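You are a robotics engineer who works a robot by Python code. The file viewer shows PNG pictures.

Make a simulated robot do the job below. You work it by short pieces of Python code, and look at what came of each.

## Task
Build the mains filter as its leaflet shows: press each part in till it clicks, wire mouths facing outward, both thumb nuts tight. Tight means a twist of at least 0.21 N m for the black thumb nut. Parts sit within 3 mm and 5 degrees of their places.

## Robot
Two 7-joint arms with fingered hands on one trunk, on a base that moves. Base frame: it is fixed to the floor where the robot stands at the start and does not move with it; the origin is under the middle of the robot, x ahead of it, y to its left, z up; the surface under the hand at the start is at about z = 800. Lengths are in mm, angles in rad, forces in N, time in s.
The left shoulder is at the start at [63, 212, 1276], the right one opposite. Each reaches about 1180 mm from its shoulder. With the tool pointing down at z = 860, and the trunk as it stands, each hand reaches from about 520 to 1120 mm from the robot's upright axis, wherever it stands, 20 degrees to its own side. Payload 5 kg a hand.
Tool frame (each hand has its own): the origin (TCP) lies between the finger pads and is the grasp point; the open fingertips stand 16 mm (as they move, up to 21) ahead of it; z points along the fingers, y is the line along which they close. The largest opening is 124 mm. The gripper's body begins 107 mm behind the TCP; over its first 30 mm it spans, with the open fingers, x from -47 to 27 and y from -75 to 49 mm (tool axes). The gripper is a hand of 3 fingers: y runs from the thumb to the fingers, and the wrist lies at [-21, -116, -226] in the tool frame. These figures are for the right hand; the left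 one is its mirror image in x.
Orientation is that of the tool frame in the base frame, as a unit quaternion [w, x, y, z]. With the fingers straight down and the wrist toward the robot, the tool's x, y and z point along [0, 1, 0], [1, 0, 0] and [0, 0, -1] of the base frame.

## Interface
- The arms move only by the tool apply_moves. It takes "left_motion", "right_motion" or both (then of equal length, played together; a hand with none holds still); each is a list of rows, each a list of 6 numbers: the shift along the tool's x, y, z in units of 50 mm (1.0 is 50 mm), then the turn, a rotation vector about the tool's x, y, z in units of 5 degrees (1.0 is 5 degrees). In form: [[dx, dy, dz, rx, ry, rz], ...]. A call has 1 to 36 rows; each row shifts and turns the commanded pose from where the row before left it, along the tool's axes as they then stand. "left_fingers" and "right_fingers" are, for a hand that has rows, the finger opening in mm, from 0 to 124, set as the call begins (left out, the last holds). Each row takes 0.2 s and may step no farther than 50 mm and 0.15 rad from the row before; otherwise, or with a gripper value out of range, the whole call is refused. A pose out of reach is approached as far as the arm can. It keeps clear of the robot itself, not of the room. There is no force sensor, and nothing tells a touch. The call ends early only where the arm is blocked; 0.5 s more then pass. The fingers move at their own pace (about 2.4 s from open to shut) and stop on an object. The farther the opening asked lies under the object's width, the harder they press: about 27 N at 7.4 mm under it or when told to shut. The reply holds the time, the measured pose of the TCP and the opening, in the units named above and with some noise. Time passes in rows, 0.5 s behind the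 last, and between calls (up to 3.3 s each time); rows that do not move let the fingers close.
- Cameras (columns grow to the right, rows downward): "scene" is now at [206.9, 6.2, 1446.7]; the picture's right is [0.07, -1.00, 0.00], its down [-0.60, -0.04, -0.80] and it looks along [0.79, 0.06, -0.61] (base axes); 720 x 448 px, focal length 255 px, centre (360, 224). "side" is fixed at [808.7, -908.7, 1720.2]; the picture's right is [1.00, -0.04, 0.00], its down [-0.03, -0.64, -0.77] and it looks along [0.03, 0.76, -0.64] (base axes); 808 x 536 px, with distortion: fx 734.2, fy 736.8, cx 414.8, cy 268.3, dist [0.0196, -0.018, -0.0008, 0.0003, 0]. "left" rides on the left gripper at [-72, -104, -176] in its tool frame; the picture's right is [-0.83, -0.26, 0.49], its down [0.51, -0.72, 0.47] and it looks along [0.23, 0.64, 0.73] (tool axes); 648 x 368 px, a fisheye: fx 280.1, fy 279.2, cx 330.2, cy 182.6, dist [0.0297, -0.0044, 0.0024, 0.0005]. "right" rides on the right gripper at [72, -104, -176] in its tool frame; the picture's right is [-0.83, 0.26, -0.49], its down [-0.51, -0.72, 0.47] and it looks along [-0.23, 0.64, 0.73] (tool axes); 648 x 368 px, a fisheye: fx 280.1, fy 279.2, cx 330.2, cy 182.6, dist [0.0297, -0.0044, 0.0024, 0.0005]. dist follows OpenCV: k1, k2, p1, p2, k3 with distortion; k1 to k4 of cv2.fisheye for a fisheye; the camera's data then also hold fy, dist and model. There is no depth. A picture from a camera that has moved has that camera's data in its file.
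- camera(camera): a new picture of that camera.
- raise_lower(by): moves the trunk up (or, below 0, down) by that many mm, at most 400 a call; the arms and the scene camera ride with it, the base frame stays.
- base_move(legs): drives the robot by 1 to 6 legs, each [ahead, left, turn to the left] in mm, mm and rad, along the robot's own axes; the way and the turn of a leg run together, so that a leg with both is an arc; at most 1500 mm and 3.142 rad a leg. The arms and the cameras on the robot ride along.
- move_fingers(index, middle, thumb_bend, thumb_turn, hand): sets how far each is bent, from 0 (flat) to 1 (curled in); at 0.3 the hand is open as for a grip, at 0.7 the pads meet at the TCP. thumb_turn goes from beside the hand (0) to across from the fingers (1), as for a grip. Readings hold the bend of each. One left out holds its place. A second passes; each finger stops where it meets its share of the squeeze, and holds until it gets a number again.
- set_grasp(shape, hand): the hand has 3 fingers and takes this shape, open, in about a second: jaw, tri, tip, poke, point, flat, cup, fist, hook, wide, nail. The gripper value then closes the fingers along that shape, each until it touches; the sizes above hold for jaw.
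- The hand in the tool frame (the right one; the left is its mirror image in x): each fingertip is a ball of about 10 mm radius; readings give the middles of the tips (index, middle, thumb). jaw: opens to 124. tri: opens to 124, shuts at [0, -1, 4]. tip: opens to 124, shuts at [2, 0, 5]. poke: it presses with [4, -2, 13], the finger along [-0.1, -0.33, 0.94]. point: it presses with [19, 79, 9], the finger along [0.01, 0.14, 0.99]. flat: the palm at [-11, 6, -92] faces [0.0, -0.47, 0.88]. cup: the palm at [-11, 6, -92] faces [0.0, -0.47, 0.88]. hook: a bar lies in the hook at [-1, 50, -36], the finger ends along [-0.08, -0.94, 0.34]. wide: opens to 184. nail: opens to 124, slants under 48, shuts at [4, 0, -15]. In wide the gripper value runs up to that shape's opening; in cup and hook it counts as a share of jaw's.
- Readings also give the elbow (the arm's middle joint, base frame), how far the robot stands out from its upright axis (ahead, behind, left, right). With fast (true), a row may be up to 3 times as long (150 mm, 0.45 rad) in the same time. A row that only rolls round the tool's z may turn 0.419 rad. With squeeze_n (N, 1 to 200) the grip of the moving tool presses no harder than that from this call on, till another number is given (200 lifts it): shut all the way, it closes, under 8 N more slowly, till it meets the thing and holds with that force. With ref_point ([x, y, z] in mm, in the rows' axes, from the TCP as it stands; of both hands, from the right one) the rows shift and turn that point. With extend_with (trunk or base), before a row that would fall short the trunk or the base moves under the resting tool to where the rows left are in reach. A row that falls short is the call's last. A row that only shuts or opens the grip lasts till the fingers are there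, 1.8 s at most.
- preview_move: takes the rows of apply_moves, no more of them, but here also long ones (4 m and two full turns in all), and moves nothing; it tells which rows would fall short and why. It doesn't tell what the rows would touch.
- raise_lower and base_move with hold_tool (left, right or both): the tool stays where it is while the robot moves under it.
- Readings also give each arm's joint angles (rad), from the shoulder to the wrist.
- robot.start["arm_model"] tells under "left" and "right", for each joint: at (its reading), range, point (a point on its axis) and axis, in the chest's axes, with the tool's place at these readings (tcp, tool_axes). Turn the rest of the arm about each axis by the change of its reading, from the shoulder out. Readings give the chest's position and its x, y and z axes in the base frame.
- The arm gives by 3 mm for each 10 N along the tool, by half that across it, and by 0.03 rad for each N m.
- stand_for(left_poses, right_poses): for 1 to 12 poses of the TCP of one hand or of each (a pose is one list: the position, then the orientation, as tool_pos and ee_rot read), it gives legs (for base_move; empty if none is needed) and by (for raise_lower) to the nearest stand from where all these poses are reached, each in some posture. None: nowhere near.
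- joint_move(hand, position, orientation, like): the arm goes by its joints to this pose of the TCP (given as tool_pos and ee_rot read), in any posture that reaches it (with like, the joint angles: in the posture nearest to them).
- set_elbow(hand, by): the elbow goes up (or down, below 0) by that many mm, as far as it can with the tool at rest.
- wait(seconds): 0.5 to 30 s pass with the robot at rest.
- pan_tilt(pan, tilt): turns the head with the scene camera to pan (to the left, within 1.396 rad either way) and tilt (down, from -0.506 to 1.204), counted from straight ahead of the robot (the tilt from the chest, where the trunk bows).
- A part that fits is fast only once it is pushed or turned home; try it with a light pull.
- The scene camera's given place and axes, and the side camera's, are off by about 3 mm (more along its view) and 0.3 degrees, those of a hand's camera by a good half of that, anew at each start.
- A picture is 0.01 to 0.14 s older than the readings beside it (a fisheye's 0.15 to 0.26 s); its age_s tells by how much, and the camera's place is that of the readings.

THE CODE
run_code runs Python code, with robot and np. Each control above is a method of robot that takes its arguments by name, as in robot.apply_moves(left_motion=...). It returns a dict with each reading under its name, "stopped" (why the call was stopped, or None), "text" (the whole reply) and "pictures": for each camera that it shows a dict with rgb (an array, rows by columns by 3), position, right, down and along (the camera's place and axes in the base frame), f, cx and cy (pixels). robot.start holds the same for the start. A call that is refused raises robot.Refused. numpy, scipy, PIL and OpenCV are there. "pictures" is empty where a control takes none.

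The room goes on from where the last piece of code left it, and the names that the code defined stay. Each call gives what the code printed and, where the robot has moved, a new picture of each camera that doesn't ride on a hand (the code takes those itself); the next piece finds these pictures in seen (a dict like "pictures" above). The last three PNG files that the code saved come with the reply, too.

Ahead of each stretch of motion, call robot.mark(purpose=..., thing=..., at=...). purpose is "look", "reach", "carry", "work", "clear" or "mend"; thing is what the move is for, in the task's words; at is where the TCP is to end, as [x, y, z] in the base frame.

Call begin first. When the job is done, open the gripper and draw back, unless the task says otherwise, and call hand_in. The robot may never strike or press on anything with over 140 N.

Request:
begin()

```text
The code runs in /workdir/runs/start0.
clock: 0.0
left_tool_pos: [647.8, 245.6, 1041.5]
left_ee_rot: [0.0, 0.707, 0.707, 0.0]
left_finger_gap: 123.6
left_shape: jaw
left_bend: [0.3, 0.3, 0.3, 0.97]
left_fingertips: [[-8.6, 71.4, 3.8], [16.4, 70.9, 5.2], [0.5, -71.7, 2.1]]
left_joint angles: [0.923, 0.408, -0.105, 2.224, 0.426, -1.993, 0.354]
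left_elbow: [306.9, 396.4, 908.9]
right_tool_pos: [626.6, -238.8, 1040.6]
right_ee_rot: [0.0, 0.707, 0.707, 0.0]
right_finger_gap: 123.8
right_shape: jaw
right_bend: [0.3, 0.3, 0.3, 0.97]
right_fingertips: [[9.1, 71.3, 4.3], [-16.1, 72.9, 5.8], [-0.4, -72.2, 1.6]]
right_joint angles: [1.148, 0.948, -0.593, 2.278, -2.335, 1.66, -2.25]
right_elbow: [281.3, -587.4, 1073.5]
trunk travel left (down, up): [-467.0, 96.0]
robot x, y, heading: [-2.2, -0.4, 0.002]
stands out: [744.0, 260.0, 480.0, 682.0]
chest position: [43.7, 0.3, 1284.0]
chest axes: [[0.9144, 0.0, -0.4048], [0.0, 1.0, 0.0], [0.4048, 0.0, 0.9144]]
head pan, tilt: [0.07, 0.651]
at 0 s; pictures: scene, side
```

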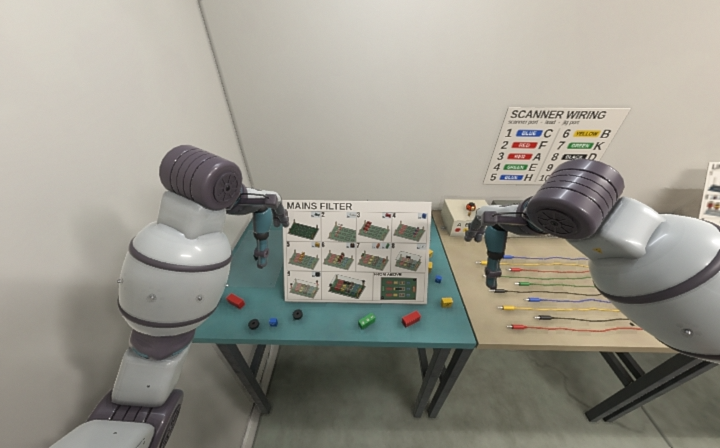

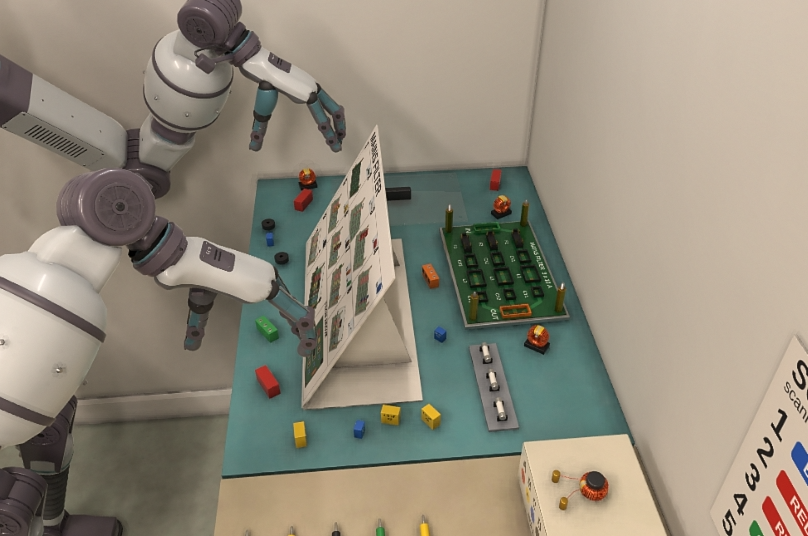

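```python
from PIL import Image
import cv2, json
print(robot.start.keys())
print(robot.start['arm_model'])
P={}
for c in ['scene','side','left','right']:
    r=robot.camera(camera=c)
    p=r['pictures'][c]; P[c]=p
    print(c,{k:v for k,v in p.items() if k!='rgb'}, p['rgb'].shape)
Image.fromarray(P['left']['rgb']).resize((1296,736),Image.LANCZOS).save('l.png')
Image.fromarray(P['right']['rgb']).resize((1296,736),Image.LANCZOS).save('r.png')
Image.fromarray(P['scene']['rgb'][190:310,275:440]).resize((1320,960),Image.BICUBIC).save('s.png')
```

```text
dict_keys(['stopped', 'text', 'clock', 'left_tool_pos', 'left_ee_rot', 'left_finger_gap', 'left_shape', 'left_bend', 'left_fingertips', 'left_joint angles', 'left_elbow', 'right_tool_pos', 'right_ee_rot', 'right_finger_gap', 'right_shape', 'right_bend', 'right_fingertips', 'right_joint angles', 'right_elbow', 'trunk travel left (down, up)', 'robot x, y, heading', 'stands out', 'chest position', 'chest axes', 'head pan, tilt', 'pictures', 'arm_model'])
{'left': {'at': [0.9238, 0.40771, -0.10385, 2.22303, 0.42516, -1.99334, 0.35413], 'range': [[-1.15192, 2.96706], [-0.40143, 2.56563], [-2.56563, 2.56563], [0.03491, 2.51327], [-2.86234, 2.86234], [-2.00713, 2.00713], [-3.00197, 3.00197]], 'point': [[20.0, 127.9, 0.0], [20.0, 211.7, 0.0], [125.1, 268.6, -79.4], [393.1, 398.0, -237.1], [436.0, 362.5, -102.4], [453.4, 267.6, 182.0], [501.5, 267.6, 155.2]], 'axis': [[0.0, -1.0, 0.0], [0.6028, 0.0, 0.7979], [-0.7325, -0.3965, 0.5534], [0.2522, -0.9131, -0.3204], [-0.058, 0.3163, -0.9469], [-0.1688, -0.9379, -0.3029], [-0.8736, 0.0, 0.4866]], 'slides': [False, False, False, False, False, False, False], 'tcp': [650.6, 246.2, 22.6], 'tool_axes': [[0.0, 1.0, -0.0001], [0.9144, 0.0, 0.4049], [0.4049, -0.0001, -0.9144]]}, 'right': {'at':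 [1.14825, 0.94736, -0.59254, 2.27853, -2.33577, 1.65963, -2.24938], 'range': [[-1.15192, 2.96706], [-0.40143, 2.56563], [-2.56563, 2.56563], [0.03491, 2.51327], [-2.86234, 2.86234], [-2.00713, 2.00713], [-3.00197, 3.00197]], 'point': [[20.0, -128.0, 0.0], [20.0, -211.7, 0.0], [96.4, -328.3, -34.4], [301.8, -588.4, -94.0], [365.9, -493.4, -4.0], [434.0, -260.5, 173.0], [482.0, -260.5, 146.2]], 'axis': [[0.0, -1.0, 0.0], [-0.41, 0.0, -0.9121], [0.5325, -0.8119, -0.2394], [-0.3852, -0.4843, 0.7855], [0.2265, 0.7756, 0.5892], [-0.3787, 0.6275, -0.6804], [0.8738, 0.0, -0.4863]], 'slides': [False, False, False, False, False, False, False], 'tcp': [631.2, -239.1, 13.7], 'tool_axes': [[-0.0001, 1.0, -0.0002], [0.9142, 0.0002, 0.4052], [0.4052, -0.0002, -0.9142]]}}
scene {'position': array([ 206.9,    6.2, 1446.7]), 'right': array([ 0.0706, -0.9975,  0.    ]), 'down': array([-0.6041, -0.0428, -0.7958]), 'along': array([ 0.7938,  0.0562, -0.6056]), 'f': 254.6, 'cx': 360.0, 'cy': 224.0, 'age_s': 0.105} (448, 720, 3)
side {'position': array([ 808.7, -908.7, 1720.2]), 'right': array([ 0.9992, -0.0412,  0.    ]), 'down': array([-0.0265, -0.643 , -0.7654]), 'along': array([ 0.0315,  0.7648, -0.6435]), 'f': 734.2, 'cx': 414.8, 'cy': 268.3, 'fy': 736.8, 'dist': array([ 0.0196, -0.018 , -0.0008,  0.0003,  0.    ]), 'model': 'radial', 'age_s': 0.086} (536, 808, 3)
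left {'position': array([ 544.2,  173.8, 1217.1]), 'right': array([-0.2603, -0.8307, -0.4922]), 'down': array([-0.7215,  0.506 , -0.4725]), 'along': array([ 0.6416,  0.2322, -0.7311]), 'f': 280.1, 'cx': 330.2, 'cy': 182.6, 'fy': 279.2, 'dist': array([ 0.0297, -0.0044,  0.0024,  0.0005]), 'model': 'fisheye', 'age_s': 0.24} (368, 648, 3)
right {'position': array([ 522.2, -167.3, 1216.1]), 'right': array([ 0.2607, -0.8305,  0.4923]), 'down': array([-0.7209, -0.5066, -0.473 ]), 'along': array([ 0.6422, -0.2316, -0.7307]), 'f': 280.1, 'cx': 330.2, 'cy': 182.6, 'fy': 279.2, 'dist': array([ 0.0297, -0.0044,  0.0024,  0.0005]), 'model': 'fisheye', 'age_s': 0.24} (368, 648, 3)
at 0 s; pictures: l.png, r.png, s.png
```

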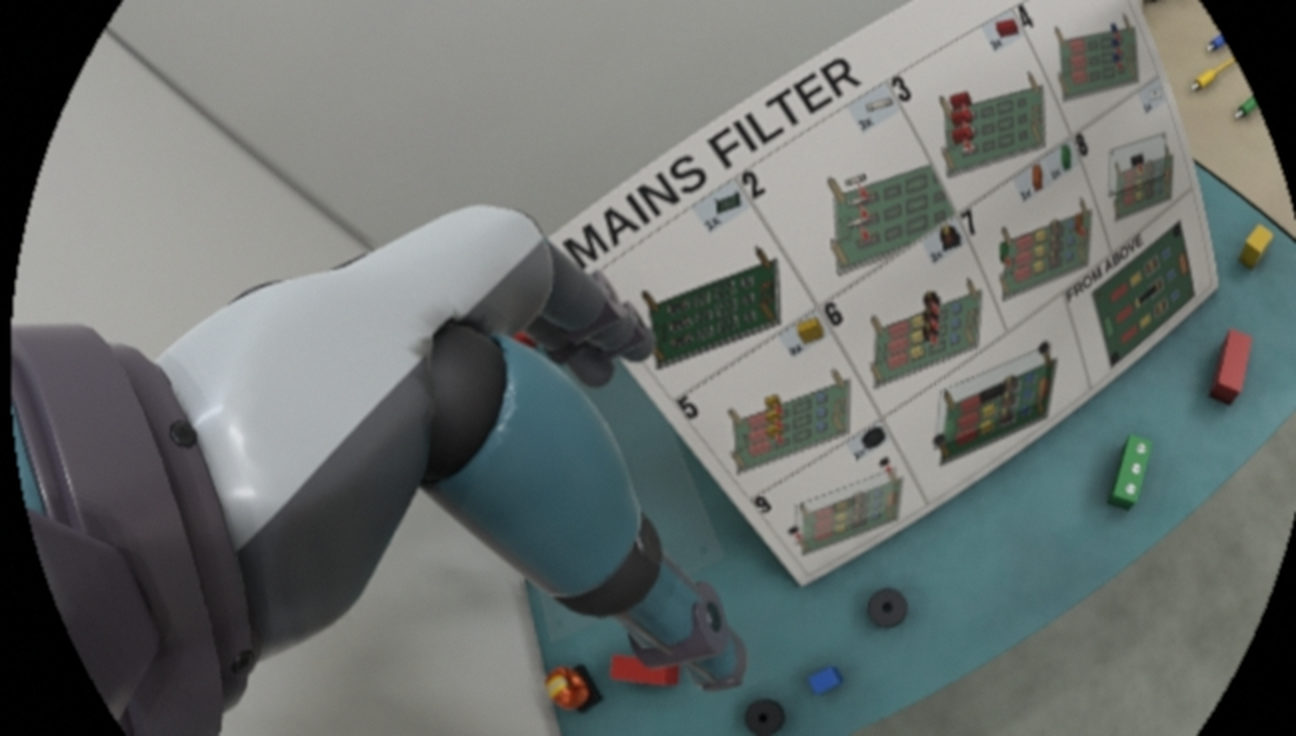

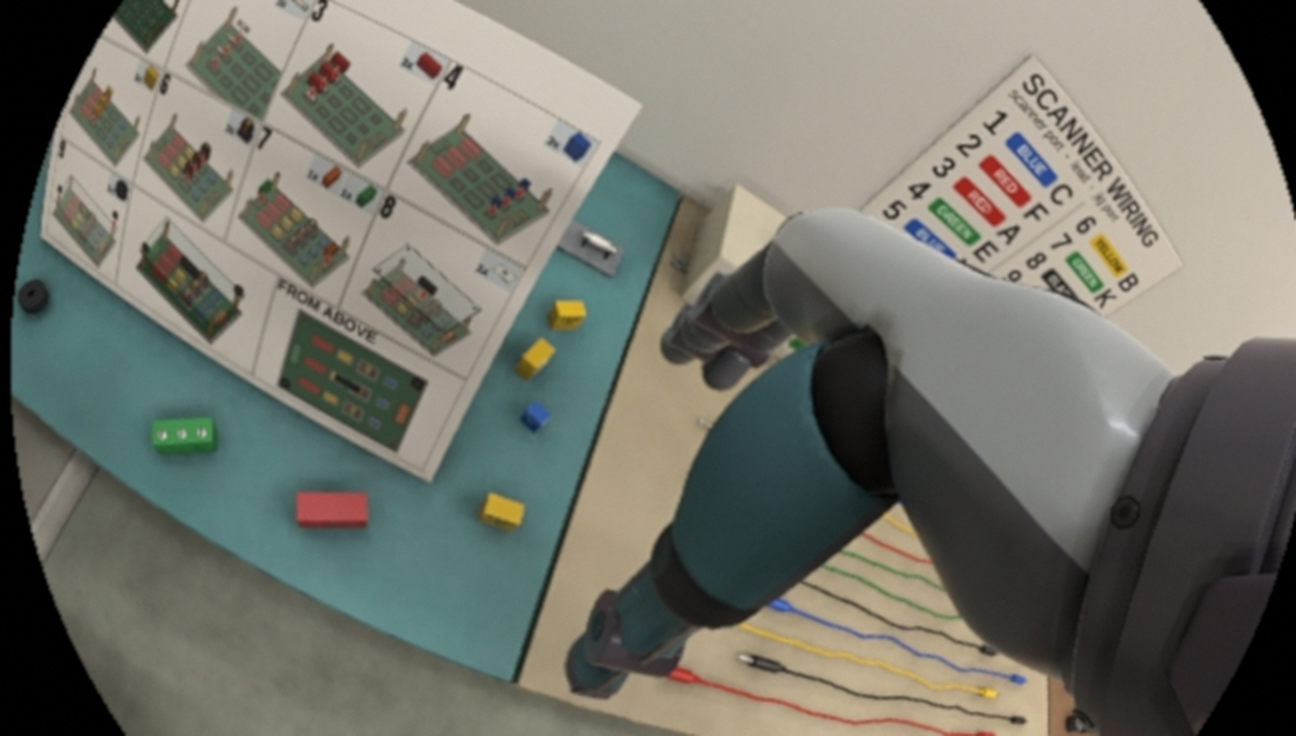

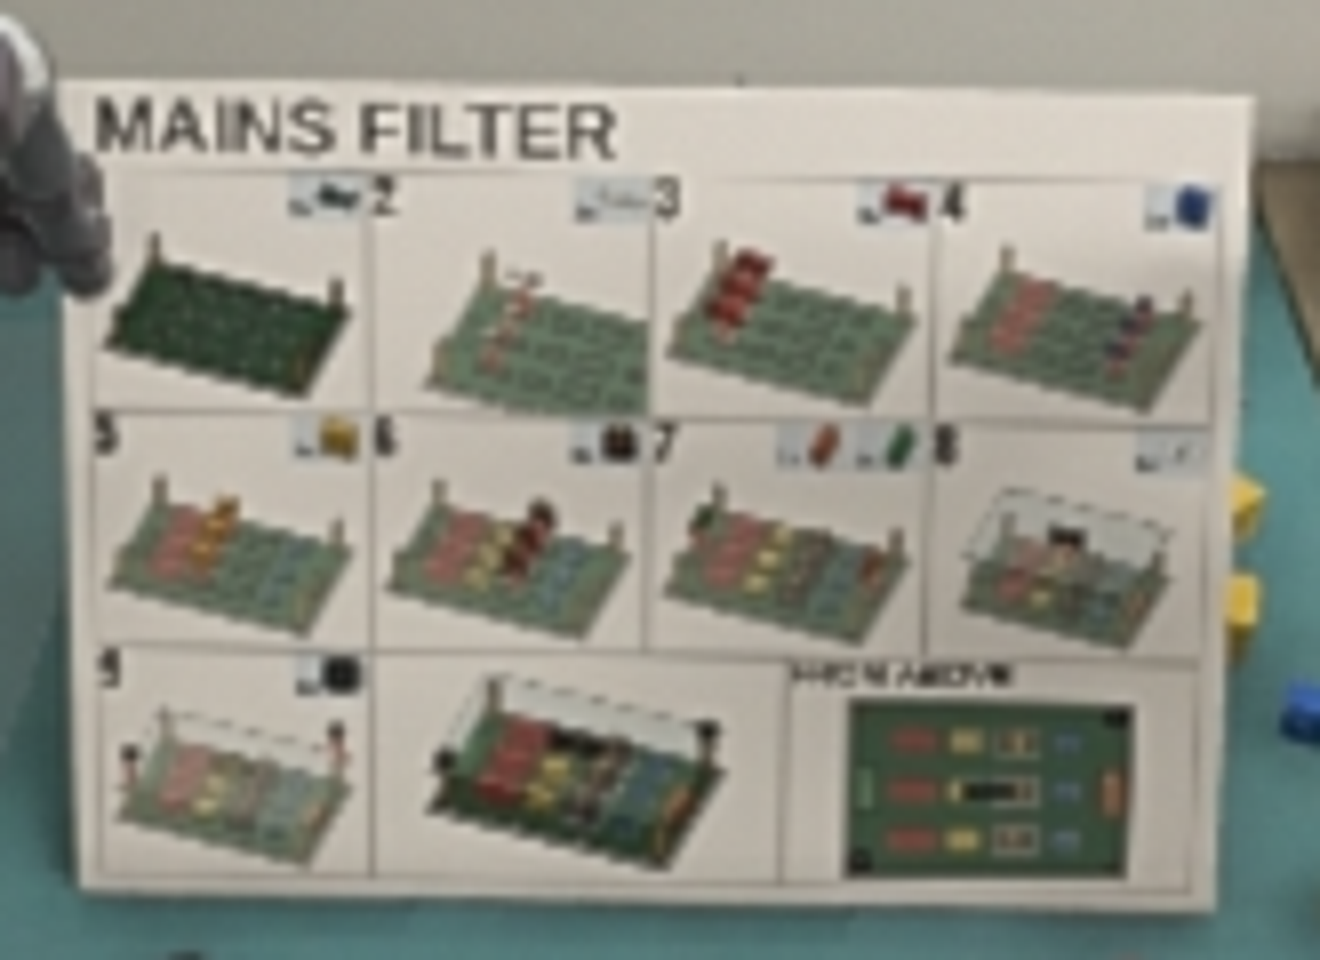

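```python
import time
from scipy.spatial.transform import Rotation as Rot
def grab(c,n=1):
    acc=None
    for i in range(n):
        p=robot.camera(camera=c)['pictures'][c]
        a=p['rgb'].astype(np.float32)
        acc=a if acc is None else acc+a
    p=dict(p); p['rgb']=np.clip(acc/n+0.5,0,255).astype(np.uint8); p['f32']=acc/n
    return p
def KD(p):
    return np.array([[p['f'],0,p['cx']],[0,p.get('fy',p['f']),p['cy']],[0,0,1.]]), (np.array(p['dist'],float) if 'dist' in p else None)
def Rc(p):
    R=np.array([p['right'],p['down'],p['along']],float)
    u,s,vt=np.linalg.svd(R); return u@vt
def proj(p,X):
    X=np.atleast_2d(np.array(X,float)); Y=(X-p['position'])@Rc(p).T
    K,D=KD(p)
    if p.get('model')=='fisheye':
        r=np.hypot(Y[:,0],Y[:,1]); th=np.arctan2(r,Y[:,2])
        td=th*(1+D[0]*th**2+D[1]*th**4+D[2]*th**6+D[3]*th**8)
        s=td/np.maximum(r,1e-9)
        return np.stack([K[0,0]*Y[:,0]*s+K[0,2],K[1,1]*Y[:,1]*s+K[1,2]],1)
    uv,_=cv2.projectPoints(Y.reshape(-1,1,3),np.zeros(3),np.zeros(3),K,D if D is not None else np.zeros(5))
    return uv.reshape(-1,2)
def ray(p,uv):
    uv=np.atleast_2d(np.array(uv,float)); K,D=KD(p)
    if p.get('model')=='fisheye':
        x=(uv[:,0]-K[0,2])/K[0,0]; y=(uv[:,1]-K[1,2])/K[1,1]; td=np.hypot(x,y); th=td.copy()
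        for i in range(20):
            f=th*(1+D[0]*th**2+D[1]*th**4+D[2]*th**6+D[3]*th**8)-td
            th-=f/(1+3*D[0]*th**2+5*D[1]*th**4+7*D[2]*th**6+9*D[3]*th**8)
        s=np.sin(th)/np.maximum(td,1e-9); d=np.stack([x*s,y*s,np.cos(th)],1)
    else:
        n=cv2.undistortPoints(uv.reshape(-1,1,2),K,D if D is not None else np.zeros(5)).reshape(-1,2)
        d=np.c_[n,np.ones(len(n))]; d/=np.linalg.norm(d,axis=1)[:,None]
    return d@Rc(p)
def onz(p,uv,z):
    d=ray(p,uv); t=(z-p['position'][2])/d[:,2]; return p['position']+d*t[:,None]
def tri(obs):
    A=np.zeros((3,3)); b=np.zeros(3)
    for p,uv in obs:
        d=ray(p,uv)[0]; M=np.eye(3)-np.outer(d,d); A+=M; b+=M@p['position']
    X=np.linalg.solve(A,b)
    return X,[np.round(proj(p,X)[0]-np.array(uv),1) for p,uv in obs]
def crop(p,x0,y0,x1,y1,s,name,pts=None,grid=True,gain=1.0):
    im=p['f32'] if 'f32' in p else p['rgb'].astype(np.float32)
    W=int((x1-x0)*s);H=int((y1-y0)*s)
    # output pixel (i,j) <-> source x0+i/s , y0+j/s
    M=np.array([[1/s,0,x0],[0,1/s,y0]],np.float32)
    o=cv2.warpAffine(im,M,(W,H),flags=cv2.INTER_CUBIC|cv2.WARP_INVERSE_MAP)
    o=np.ascontiguousarray(np.clip(o*gain,0,255).astype(np.uint8))
    if grid:
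        st=10 if s>=5 else (20 if s>=3 else 50)
        for x in range(int(np.ceil(x0/st))*st,int(x1),st):
            X=int((x-x0)*s); cv2.line(o,(X,0),(X,8),(255,255,0),1); cv2.putText(o,str(x),(X-10,20),0,0.38,(255,255,0),1)
        for y in range(int(np.ceil(y0/st))*st,int(y1),st):
            Y=int((y-y0)*s); cv2.line(o,(0,Y),(8,Y),(255,255,0),1); cv2.putText(o,str(y),(10,Y+4),0,0.38,(255,255,0),1)
    if pts is not None:
        for u,v in pts:
            cv2.drawMarker(o,(int(round((u-x0)*s)),int(round((v-y0)*s))),(255,0,255),cv2.MARKER_CROSS,9,1)
    if name: Image.fromarray(o).save(name)
    return o
def planeview(p,O,U,V,w,h,s,name=None,gain=1.0):
    # O top-left corner, U right, V down (unit), w,h mm, s px/mm
    jj,ii=np.meshgrid(np.arange(int(w*s))/s,np.arange(int(h*s))/s)
    X=np.array(O)[None]+jj.reshape(-1,1)*np.array(U)[None]+ii.reshape(-1,1)*np.array(V)[None]
    if p.get('model')=='fisheye': uv=proj(p,X)
    else:
        Y=(X-p['position'])@Rc(p).T; K,D=KD(p); x=Y[:,0]/Y[:,2]; y=Y[:,1]/Y[:,2]
        if D is not None:
            r2=x*x+y*y; c=1+D[0]*r2+D[1]*r2**2+D[4]*r2**3
            x,y=x*c+2*D[2]*x*y+D[3]*(r2+2*x*x), y*c+D[2]*(r2+2*y*y)+2*D[3]*x*y
        uv=np.stack([K[0,0]*x+K[0,2],K[1,1]*y+K[1,2]],1)
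    uv=uv.reshape(jj.shape+(2,)).astype(np.float32)
    im=p['f32'] if 'f32' in p else p['rgb'].astype(np.float32)
    o=cv2.remap(im,uv[...,0],uv[...,1],cv2.INTER_CUBIC)
    o=np.ascontiguousarray(np.clip(o*gain,0,255).astype(np.uint8))
    if name: Image.fromarray(o).save(name)
    return o
def topview(p,x0,x1,y0,y1,z,s,name=None,gain=1.0,pts=None,st=None):
    # picture up = +x, picture left = +y
    o=planeview(p,[x1,y1,z],[0,-1,0],[-1,0,0],y1-y0,x1-x0,s,None,gain)
    st=st or (10 if s>=5 else (20 if s>=2.5 else 50))
    for y in range(int(np.ceil(y0/st))*st,int(y1),st):
        X=int(round((y1-y)*s)); cv2.line(o,(X,0),(X,8),(255,255,0),1); cv2.putText(o,str(y),(X-10,20),0,0.38,(255,255,0),1)
    for x in range(int(np.ceil(x0/st))*st,int(x1),st):
        Y=int(round((x1-x)*s)); cv2.line(o,(0,Y),(8,Y),(255,255,0),1); cv2.putText(o,str(x),(10,Y+4),0,0.38,(255,255,0),1)
    if pts is not None:
        for q in pts:
            cv2.drawMarker(o,(int(round((y1-q[1])*s)),int(round((x1-q[0])*s))),(255,0,255),cv2.MARKER_CROSS,9,1)
    if name: Image.fromarray(o).save(name)
    return o
t=time.time()
S0=grab('side',12); print(time.time()-t)
C0=grab('scene',12); L0=grab('left',12); R0=grab('right',12)
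print(time.time()-t, robot.camera(camera='side')['text'])
crop(S0,410,160,600,360,6,'a.png')
crop(S0,400,300,600,450,6,'b.png')
crop(S0,235,160,420,460,4,'c.png')
```

```text
9.087126970291138
32.972615242004395 taken
at 0 s; pictures: a.png, b.png, c.png
```

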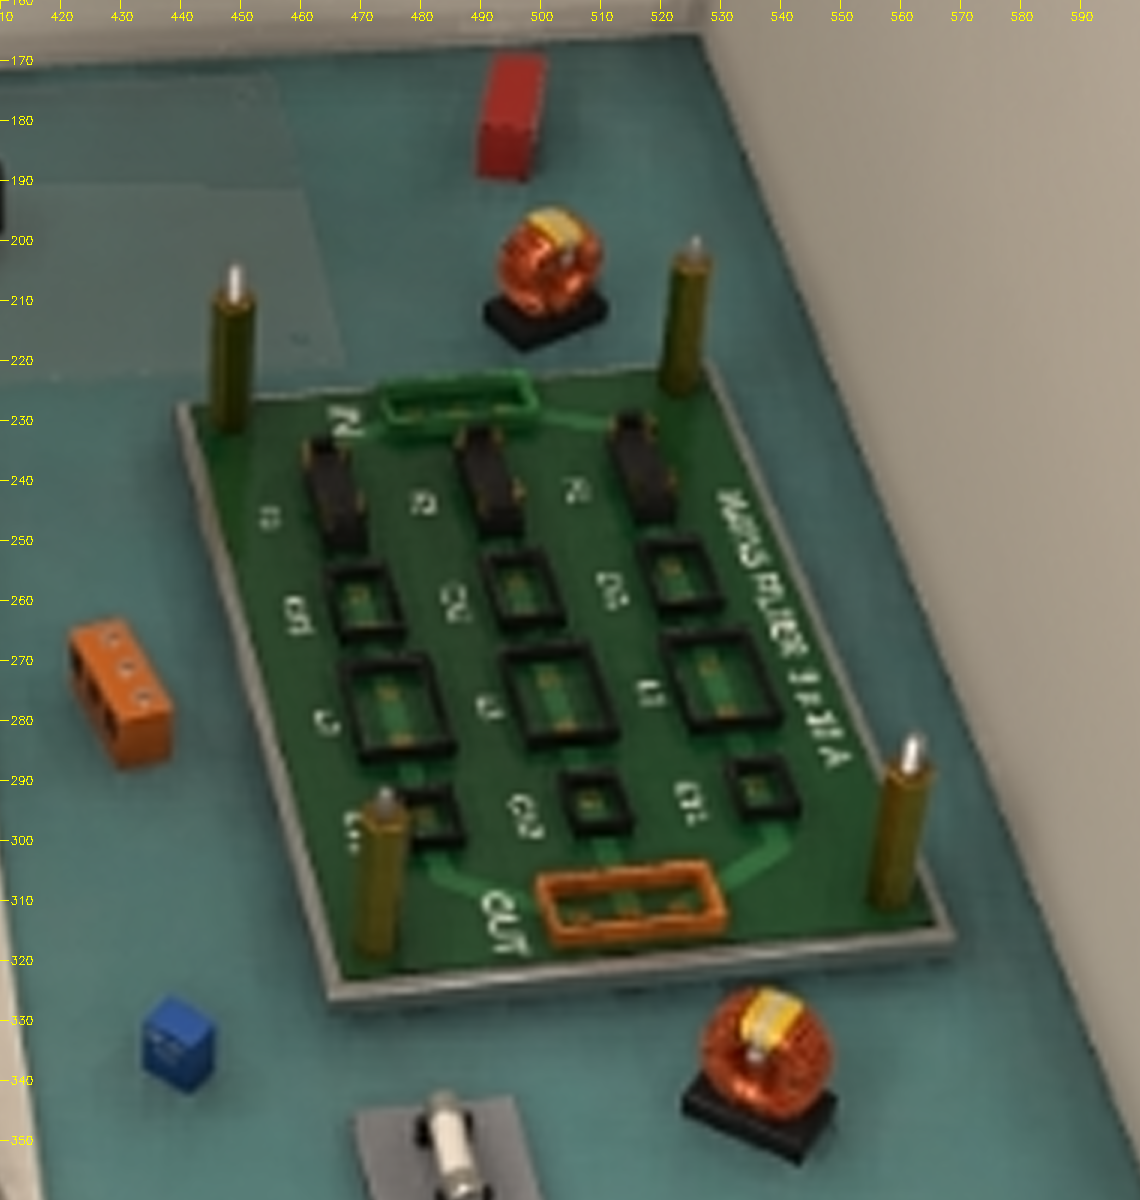

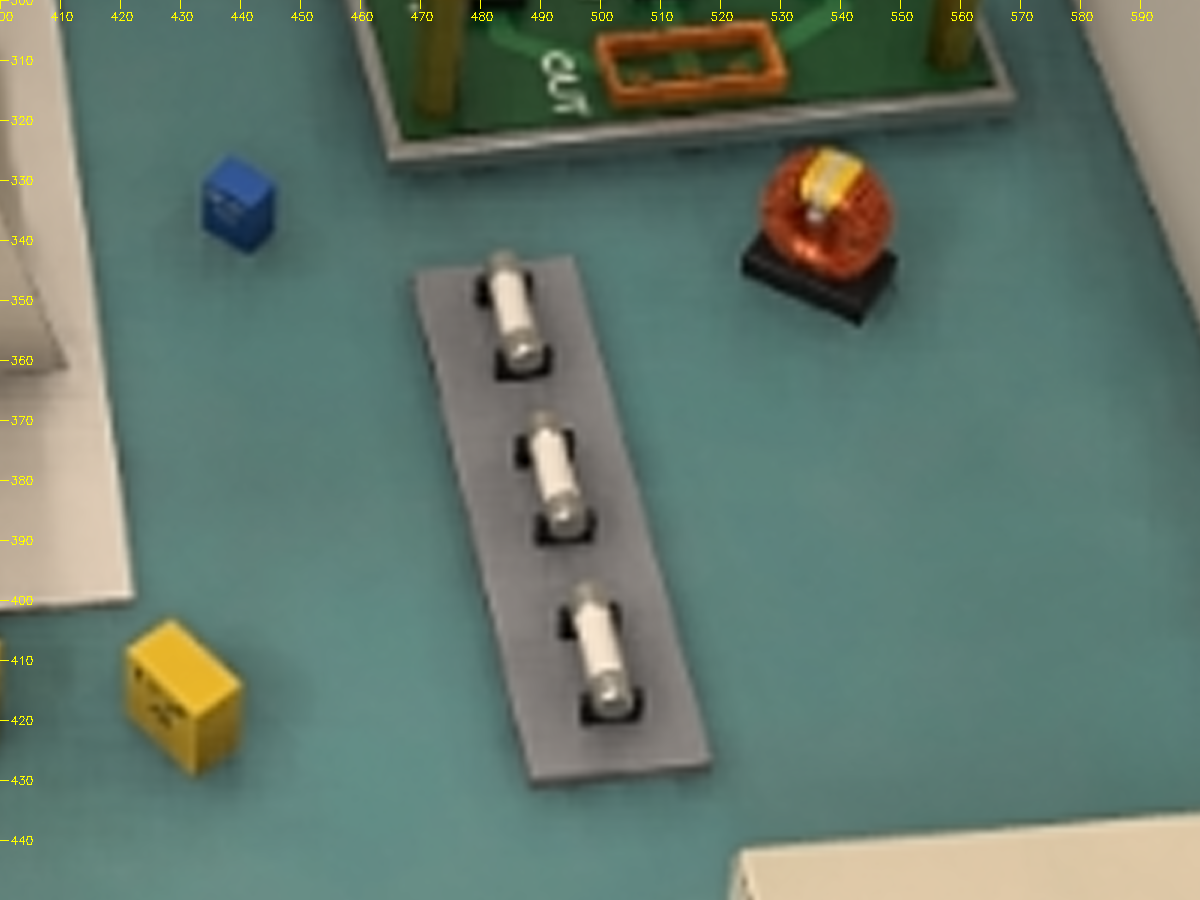

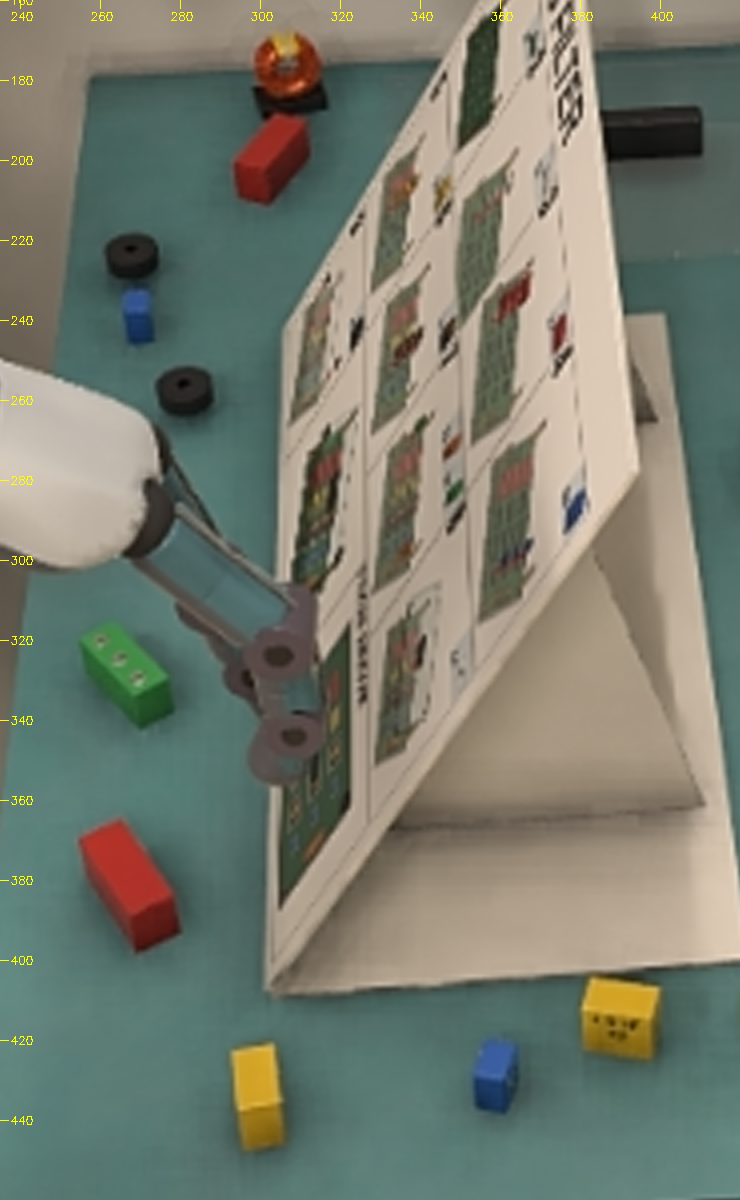

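```python
# leaflet corners
br=tri([(S0,(302.5,408)),(R0,(216,240.5)),(C0,(275+1215/8-0.44,190+912/8-0.44))]);print(br)
tr=tri([(S0,(394.5,277)),(R0,(320.5,52)),(C0,(275+1255/8-.44,190+97/8-.44))]);print(tr)
bl=tri([(S0,(305.5,242)),(L0,(402,293)),(C0,(275+80/8-.44,190+888/8-.44))]);print(bl)
print(tri([(S0,(281,256)),(L0,(443.5,303.5))]))
print(tri([(S0,(268,222)),(L0,(381.5,358.5))]))
U=br[0]-bl[0]; w=np.linalg.norm(U);U/=w
V=br[0]-tr[0]; V-=U*(V@U); h=np.linalg.norm(V);V/=h
O=bl[0]-V*h
print(O,U,V,w,h)
LEAF=(O,U,V,w,h)
planeview(L0,O,U,V,w,h,4,'a.png',1.3);planeview(R0,O,U,V,w,h,4,'b.png',1.3)
topview(S0,500,1150,-280,450,800,1.8,'c.png');
```

```text
(array([ 665.38877233, -158.52805578,  812.26017335]), [array([ 1.4, -1.4]), array([-0.7, -1.4]), array([1.3, 1.4])])
(array([ 813.3501255 , -150.16169256, 1068.34042878]), [array([ 0.8, -0.5]), array([-0.2, -2.1]), array([0.7, 1.1])])
(array([641.28433372, 254.45046202, 821.22416983]), [array([ 1.3, -1.6]), array([0.4, 0.4]), array([0.5, 1. ])])
(array([598.41845728, 206.28972101, 823.36865205]), [array([ 1.7, -0.6]), array([1.7, 1.7])])
(array([561.69294048, 313.28805517, 826.71726393]), [array([ 1.4, -0.5]), array([1.4, 1.6])])
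[ 789.55317959  257.54858885 1077.19007439] [ 0.05825445 -0.99806668 -0.02166376] [-0.50120641 -0.01047287 -0.86526438] 413.778483444073 295.8239228745796
at 0 s; pictures: a.png, b.png, c.png
```

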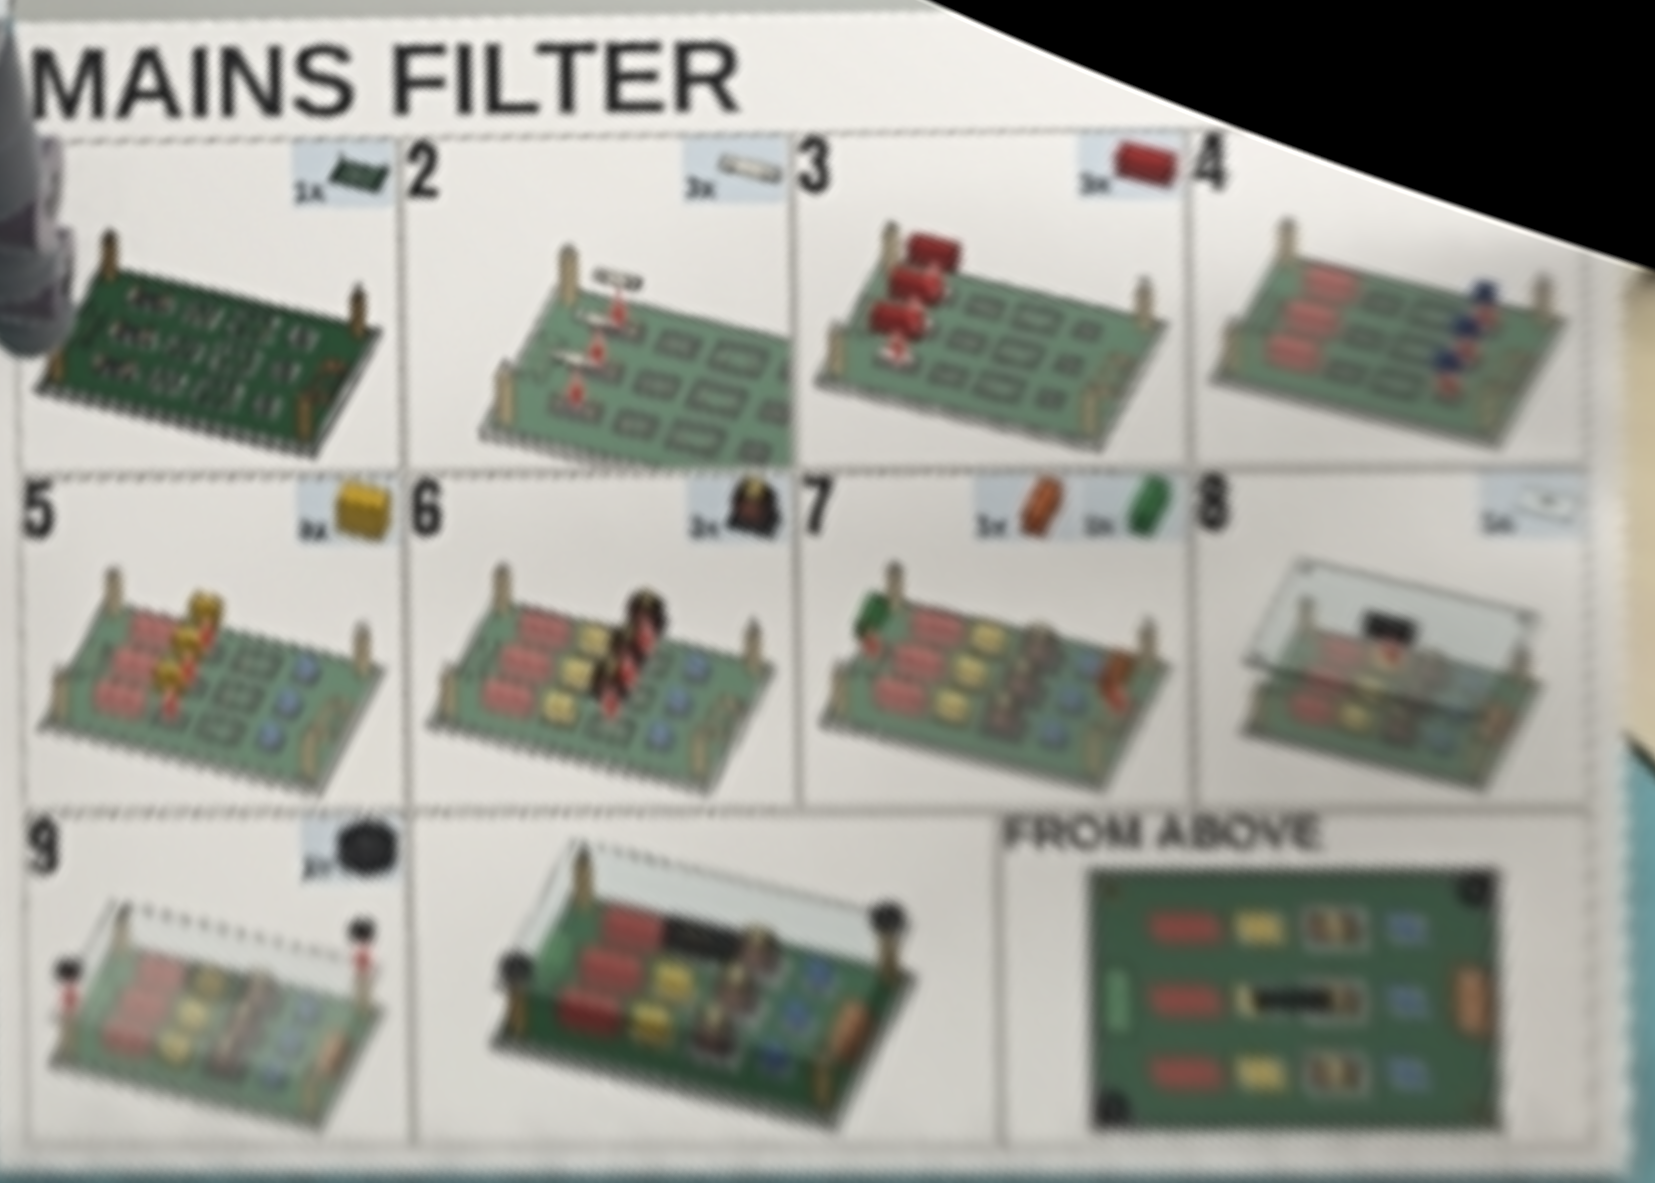

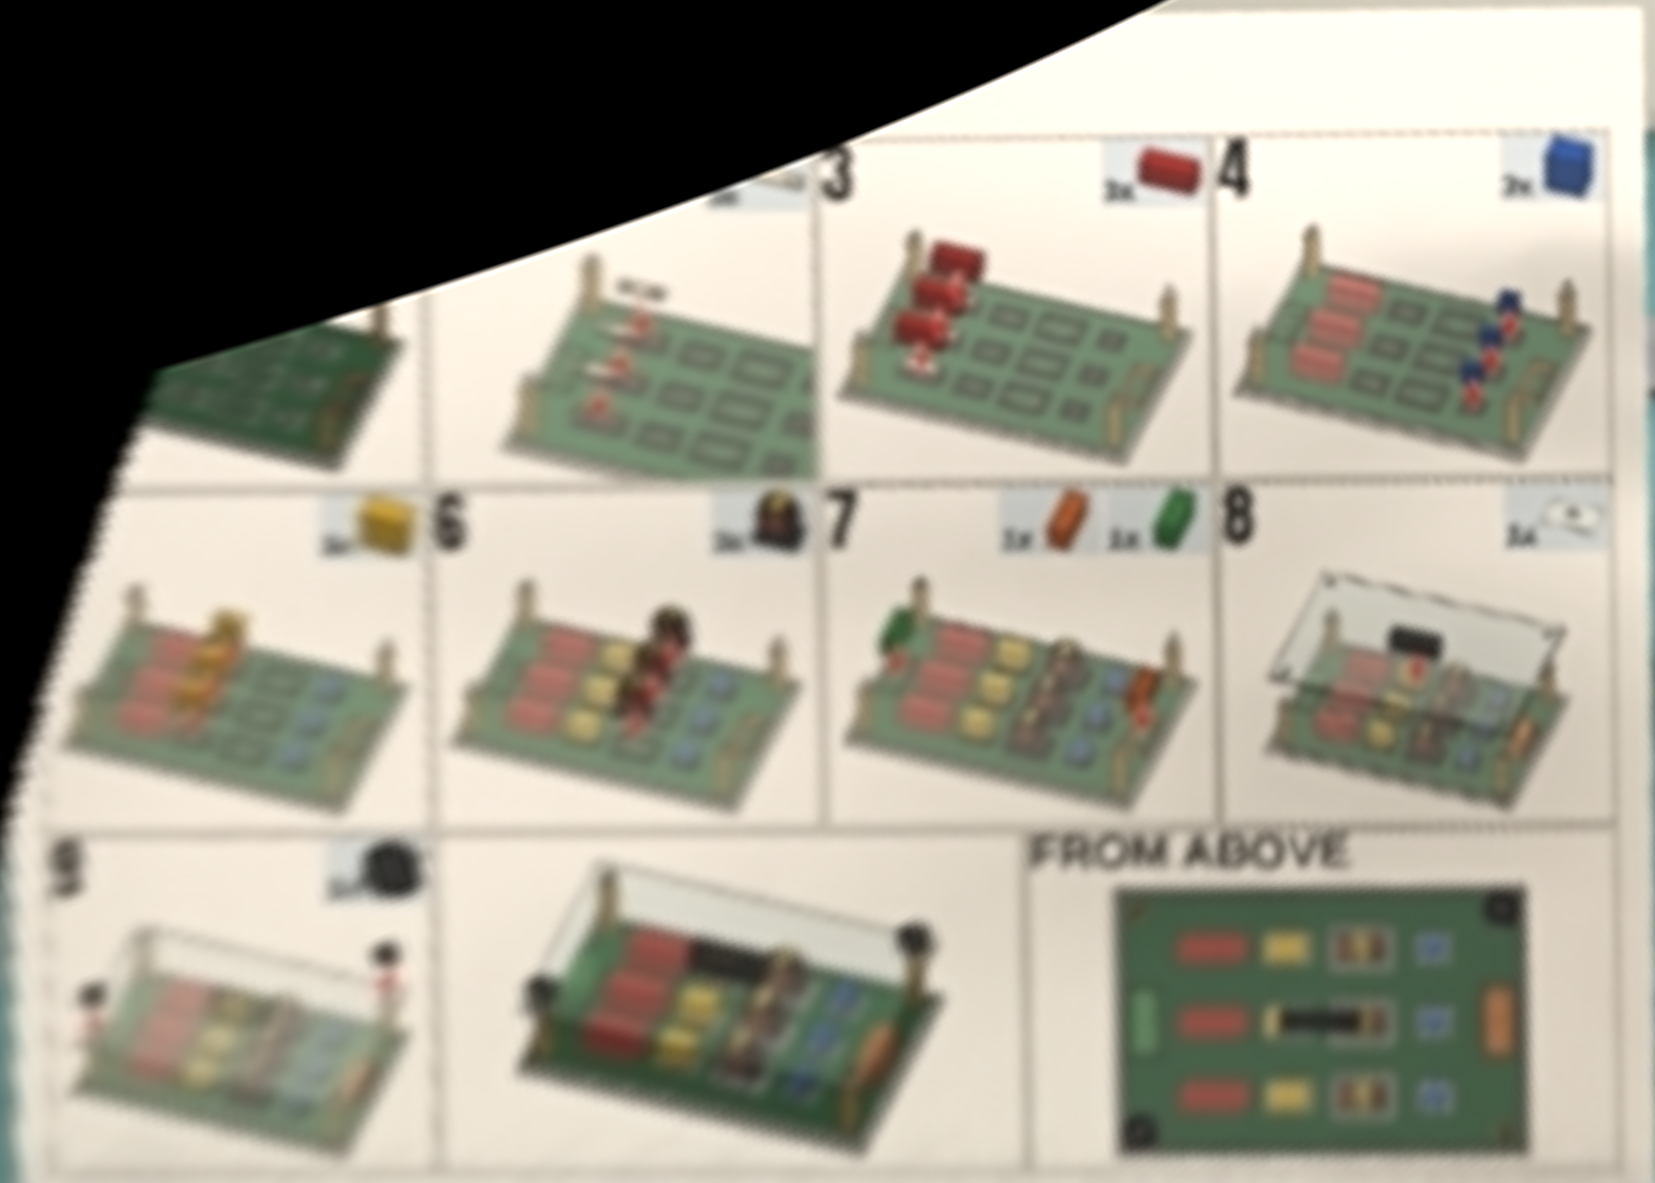

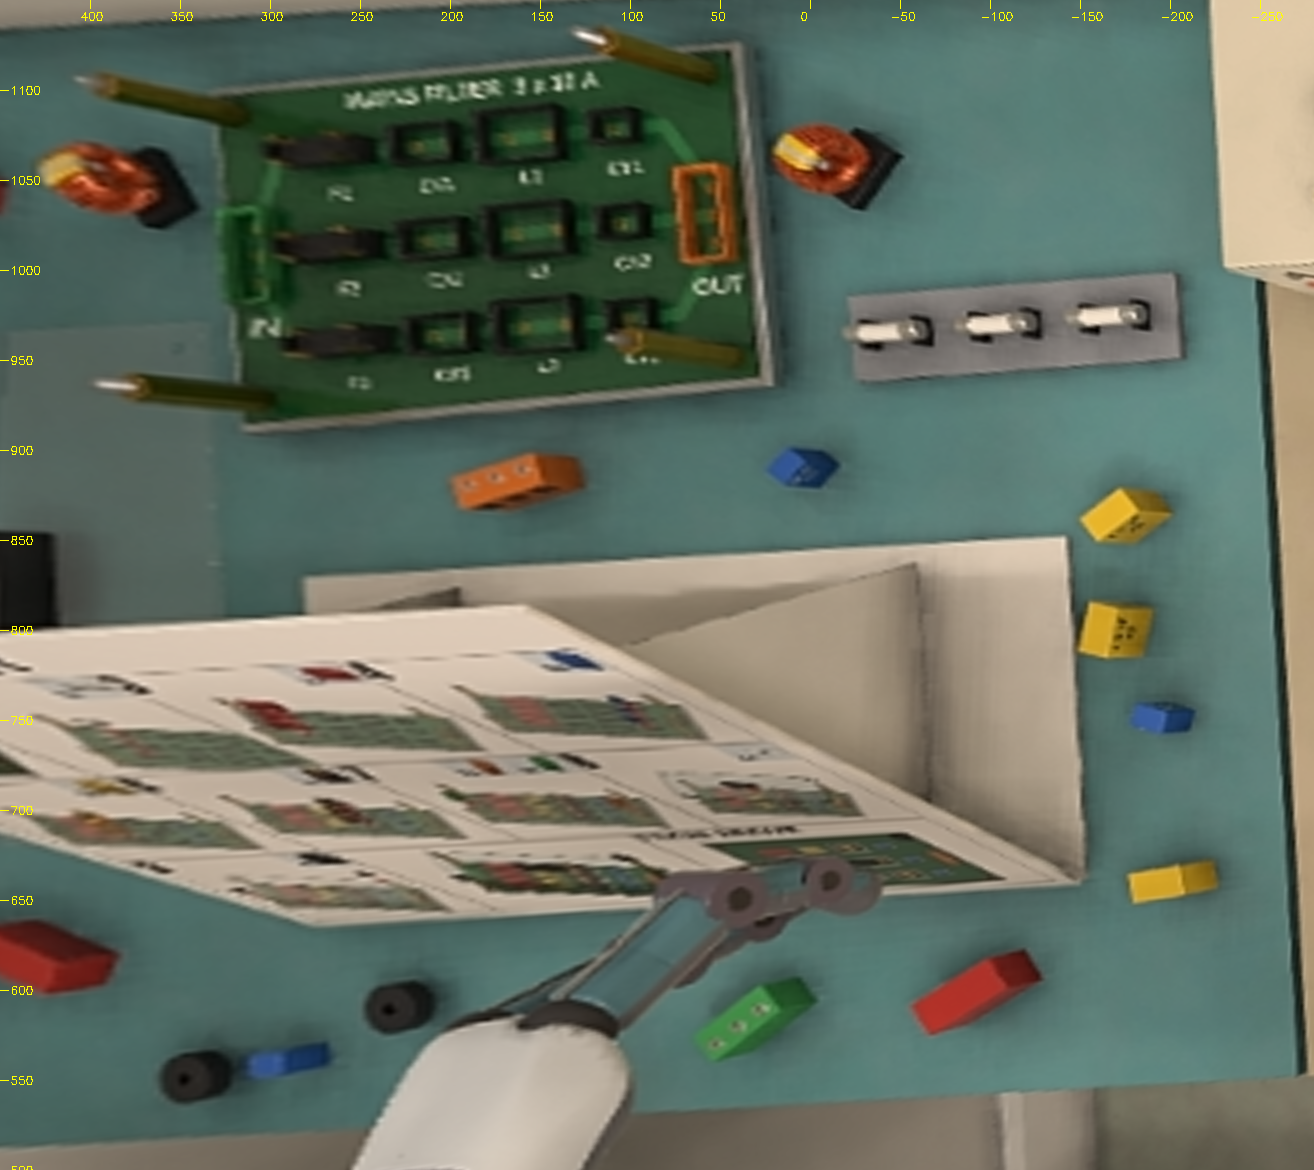

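```python
AM=robot.start['arm_model']
def fk_chest(h,q):
    m=AM[h]; R=np.eye(3); t=np.zeros(3); pts=[]; axs=[]; Ts=[]
    for i in range(7):
        a=np.array(m['axis'][i],float); a/=np.linalg.norm(a); p=np.array(m['point'][i],float)
        pts.append(R@p+t); axs.append(R@a)
        Ri=Rot.from_rotvec(a*(q[i]-m['at'][i])).as_matrix()
        t=R@(p-Ri@p)+t; R=R@Ri; Ts.append((R,t))
    T=np.array(m['tool_axes'],float).T; u,s,vt=np.linalg.svd(T); T=u@vt
    return R@np.array(m['tcp'])+t, R@T, np.array(pts), np.array(axs), Ts
def fk(h,q,ch):
    cp,cR=ch
    p,R,pts,axs,Ts=fk_chest(h,q)
    return cR@p+cp, cR@R, pts@cR.T+cp, axs@cR.T
def chest(r): return (np.array(r['chest position'],float),np.array(r['chest axes'],float).T)
st=robot.start
CH0=chest(st)
pp={}
for h in ['left','right']:
    p,R,pts,axs=fk(h,st[h+'_joint angles'],CH0); print(h,p.round(1),R.round(3),pts.round(0),axs.round(3)); pp[h]=(pts,axs,p,R)
def lines(h):
    pts,axs,p,R=pp[h]
    L=[pts[5]+axs[5]*d for d in (-60,-40,-20,0,20,40,60)]+[pts[5]-axs[4]*d*np.sign(axs[4]@(pts[5]-pts[4])) for d in (50,100,150,200,250,300,350,400)]+[pts[6],p,pts[3]]
    return np.array(L)
A=np.r_[lines('left'),lines('right')]
crop(S0,0,0,400,536,2.4,'a.png',pts=proj(S0,A))
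crop(C0,0,100,720,448,2.2,'b.png',pts=proj(C0,A))
for uv in [(526,166),(258,179),(631,434),(222,477)]: print(uv,onz(S0,uv,812))
```

```text
left [ 647.3  245.9 1040.9] [[ 0.002  1.    -0.   ]
 [ 1.    -0.002  0.   ]
 [ 0.    -0.    -1.   ]] [[  62.  128. 1276.]
 [  62.  212. 1276.]
 [ 126.  269. 1161.]
 [ 307.  398.  908.]
 [ 401.  363. 1014.]
 [ 532.  267. 1267.]
 [ 565.  267. 1223.]] [[ 0.    -1.     0.   ]
 [ 0.875  0.     0.485]
 [-0.445 -0.397  0.803]
 [ 0.1   -0.913 -0.396]
 [-0.436  0.318 -0.842]
 [-0.279 -0.937 -0.209]
 [-0.602  0.001  0.799]]
right [ 626.2 -239.2 1040.5] [[-0.     1.    -0.001]
 [ 1.     0.    -0.001]
 [-0.001 -0.001 -1.   ]] [[  62. -128. 1276.]
 [  62. -211. 1276.]
 [ 118. -328. 1214.]
 [ 281. -588. 1076.]
 [ 377. -493. 1132.]
 [ 511. -260. 1266.]
 [ 544. -260. 1222.]] [[ 0.    -1.     0.   ]
 [-0.744  0.    -0.668]
 [ 0.39  -0.812 -0.434]
 [-0.034 -0.484  0.875]
 [ 0.447  0.776  0.446]
 [-0.622  0.628 -0.468]
 [ 0.601 -0.001 -0.799]]
(526, 166) [[1123.61744636  523.92012214  812.        ]]
(258, 179) [[514.54892671 494.84505235 812.        ]]
(631, 434) [[1164.13897158 -231.12863915  812.        ]]
(222, 477) [[ 557.46795033 -281.71351996  812.        ]]
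at 0 s; pictures: a.png, b.png
```

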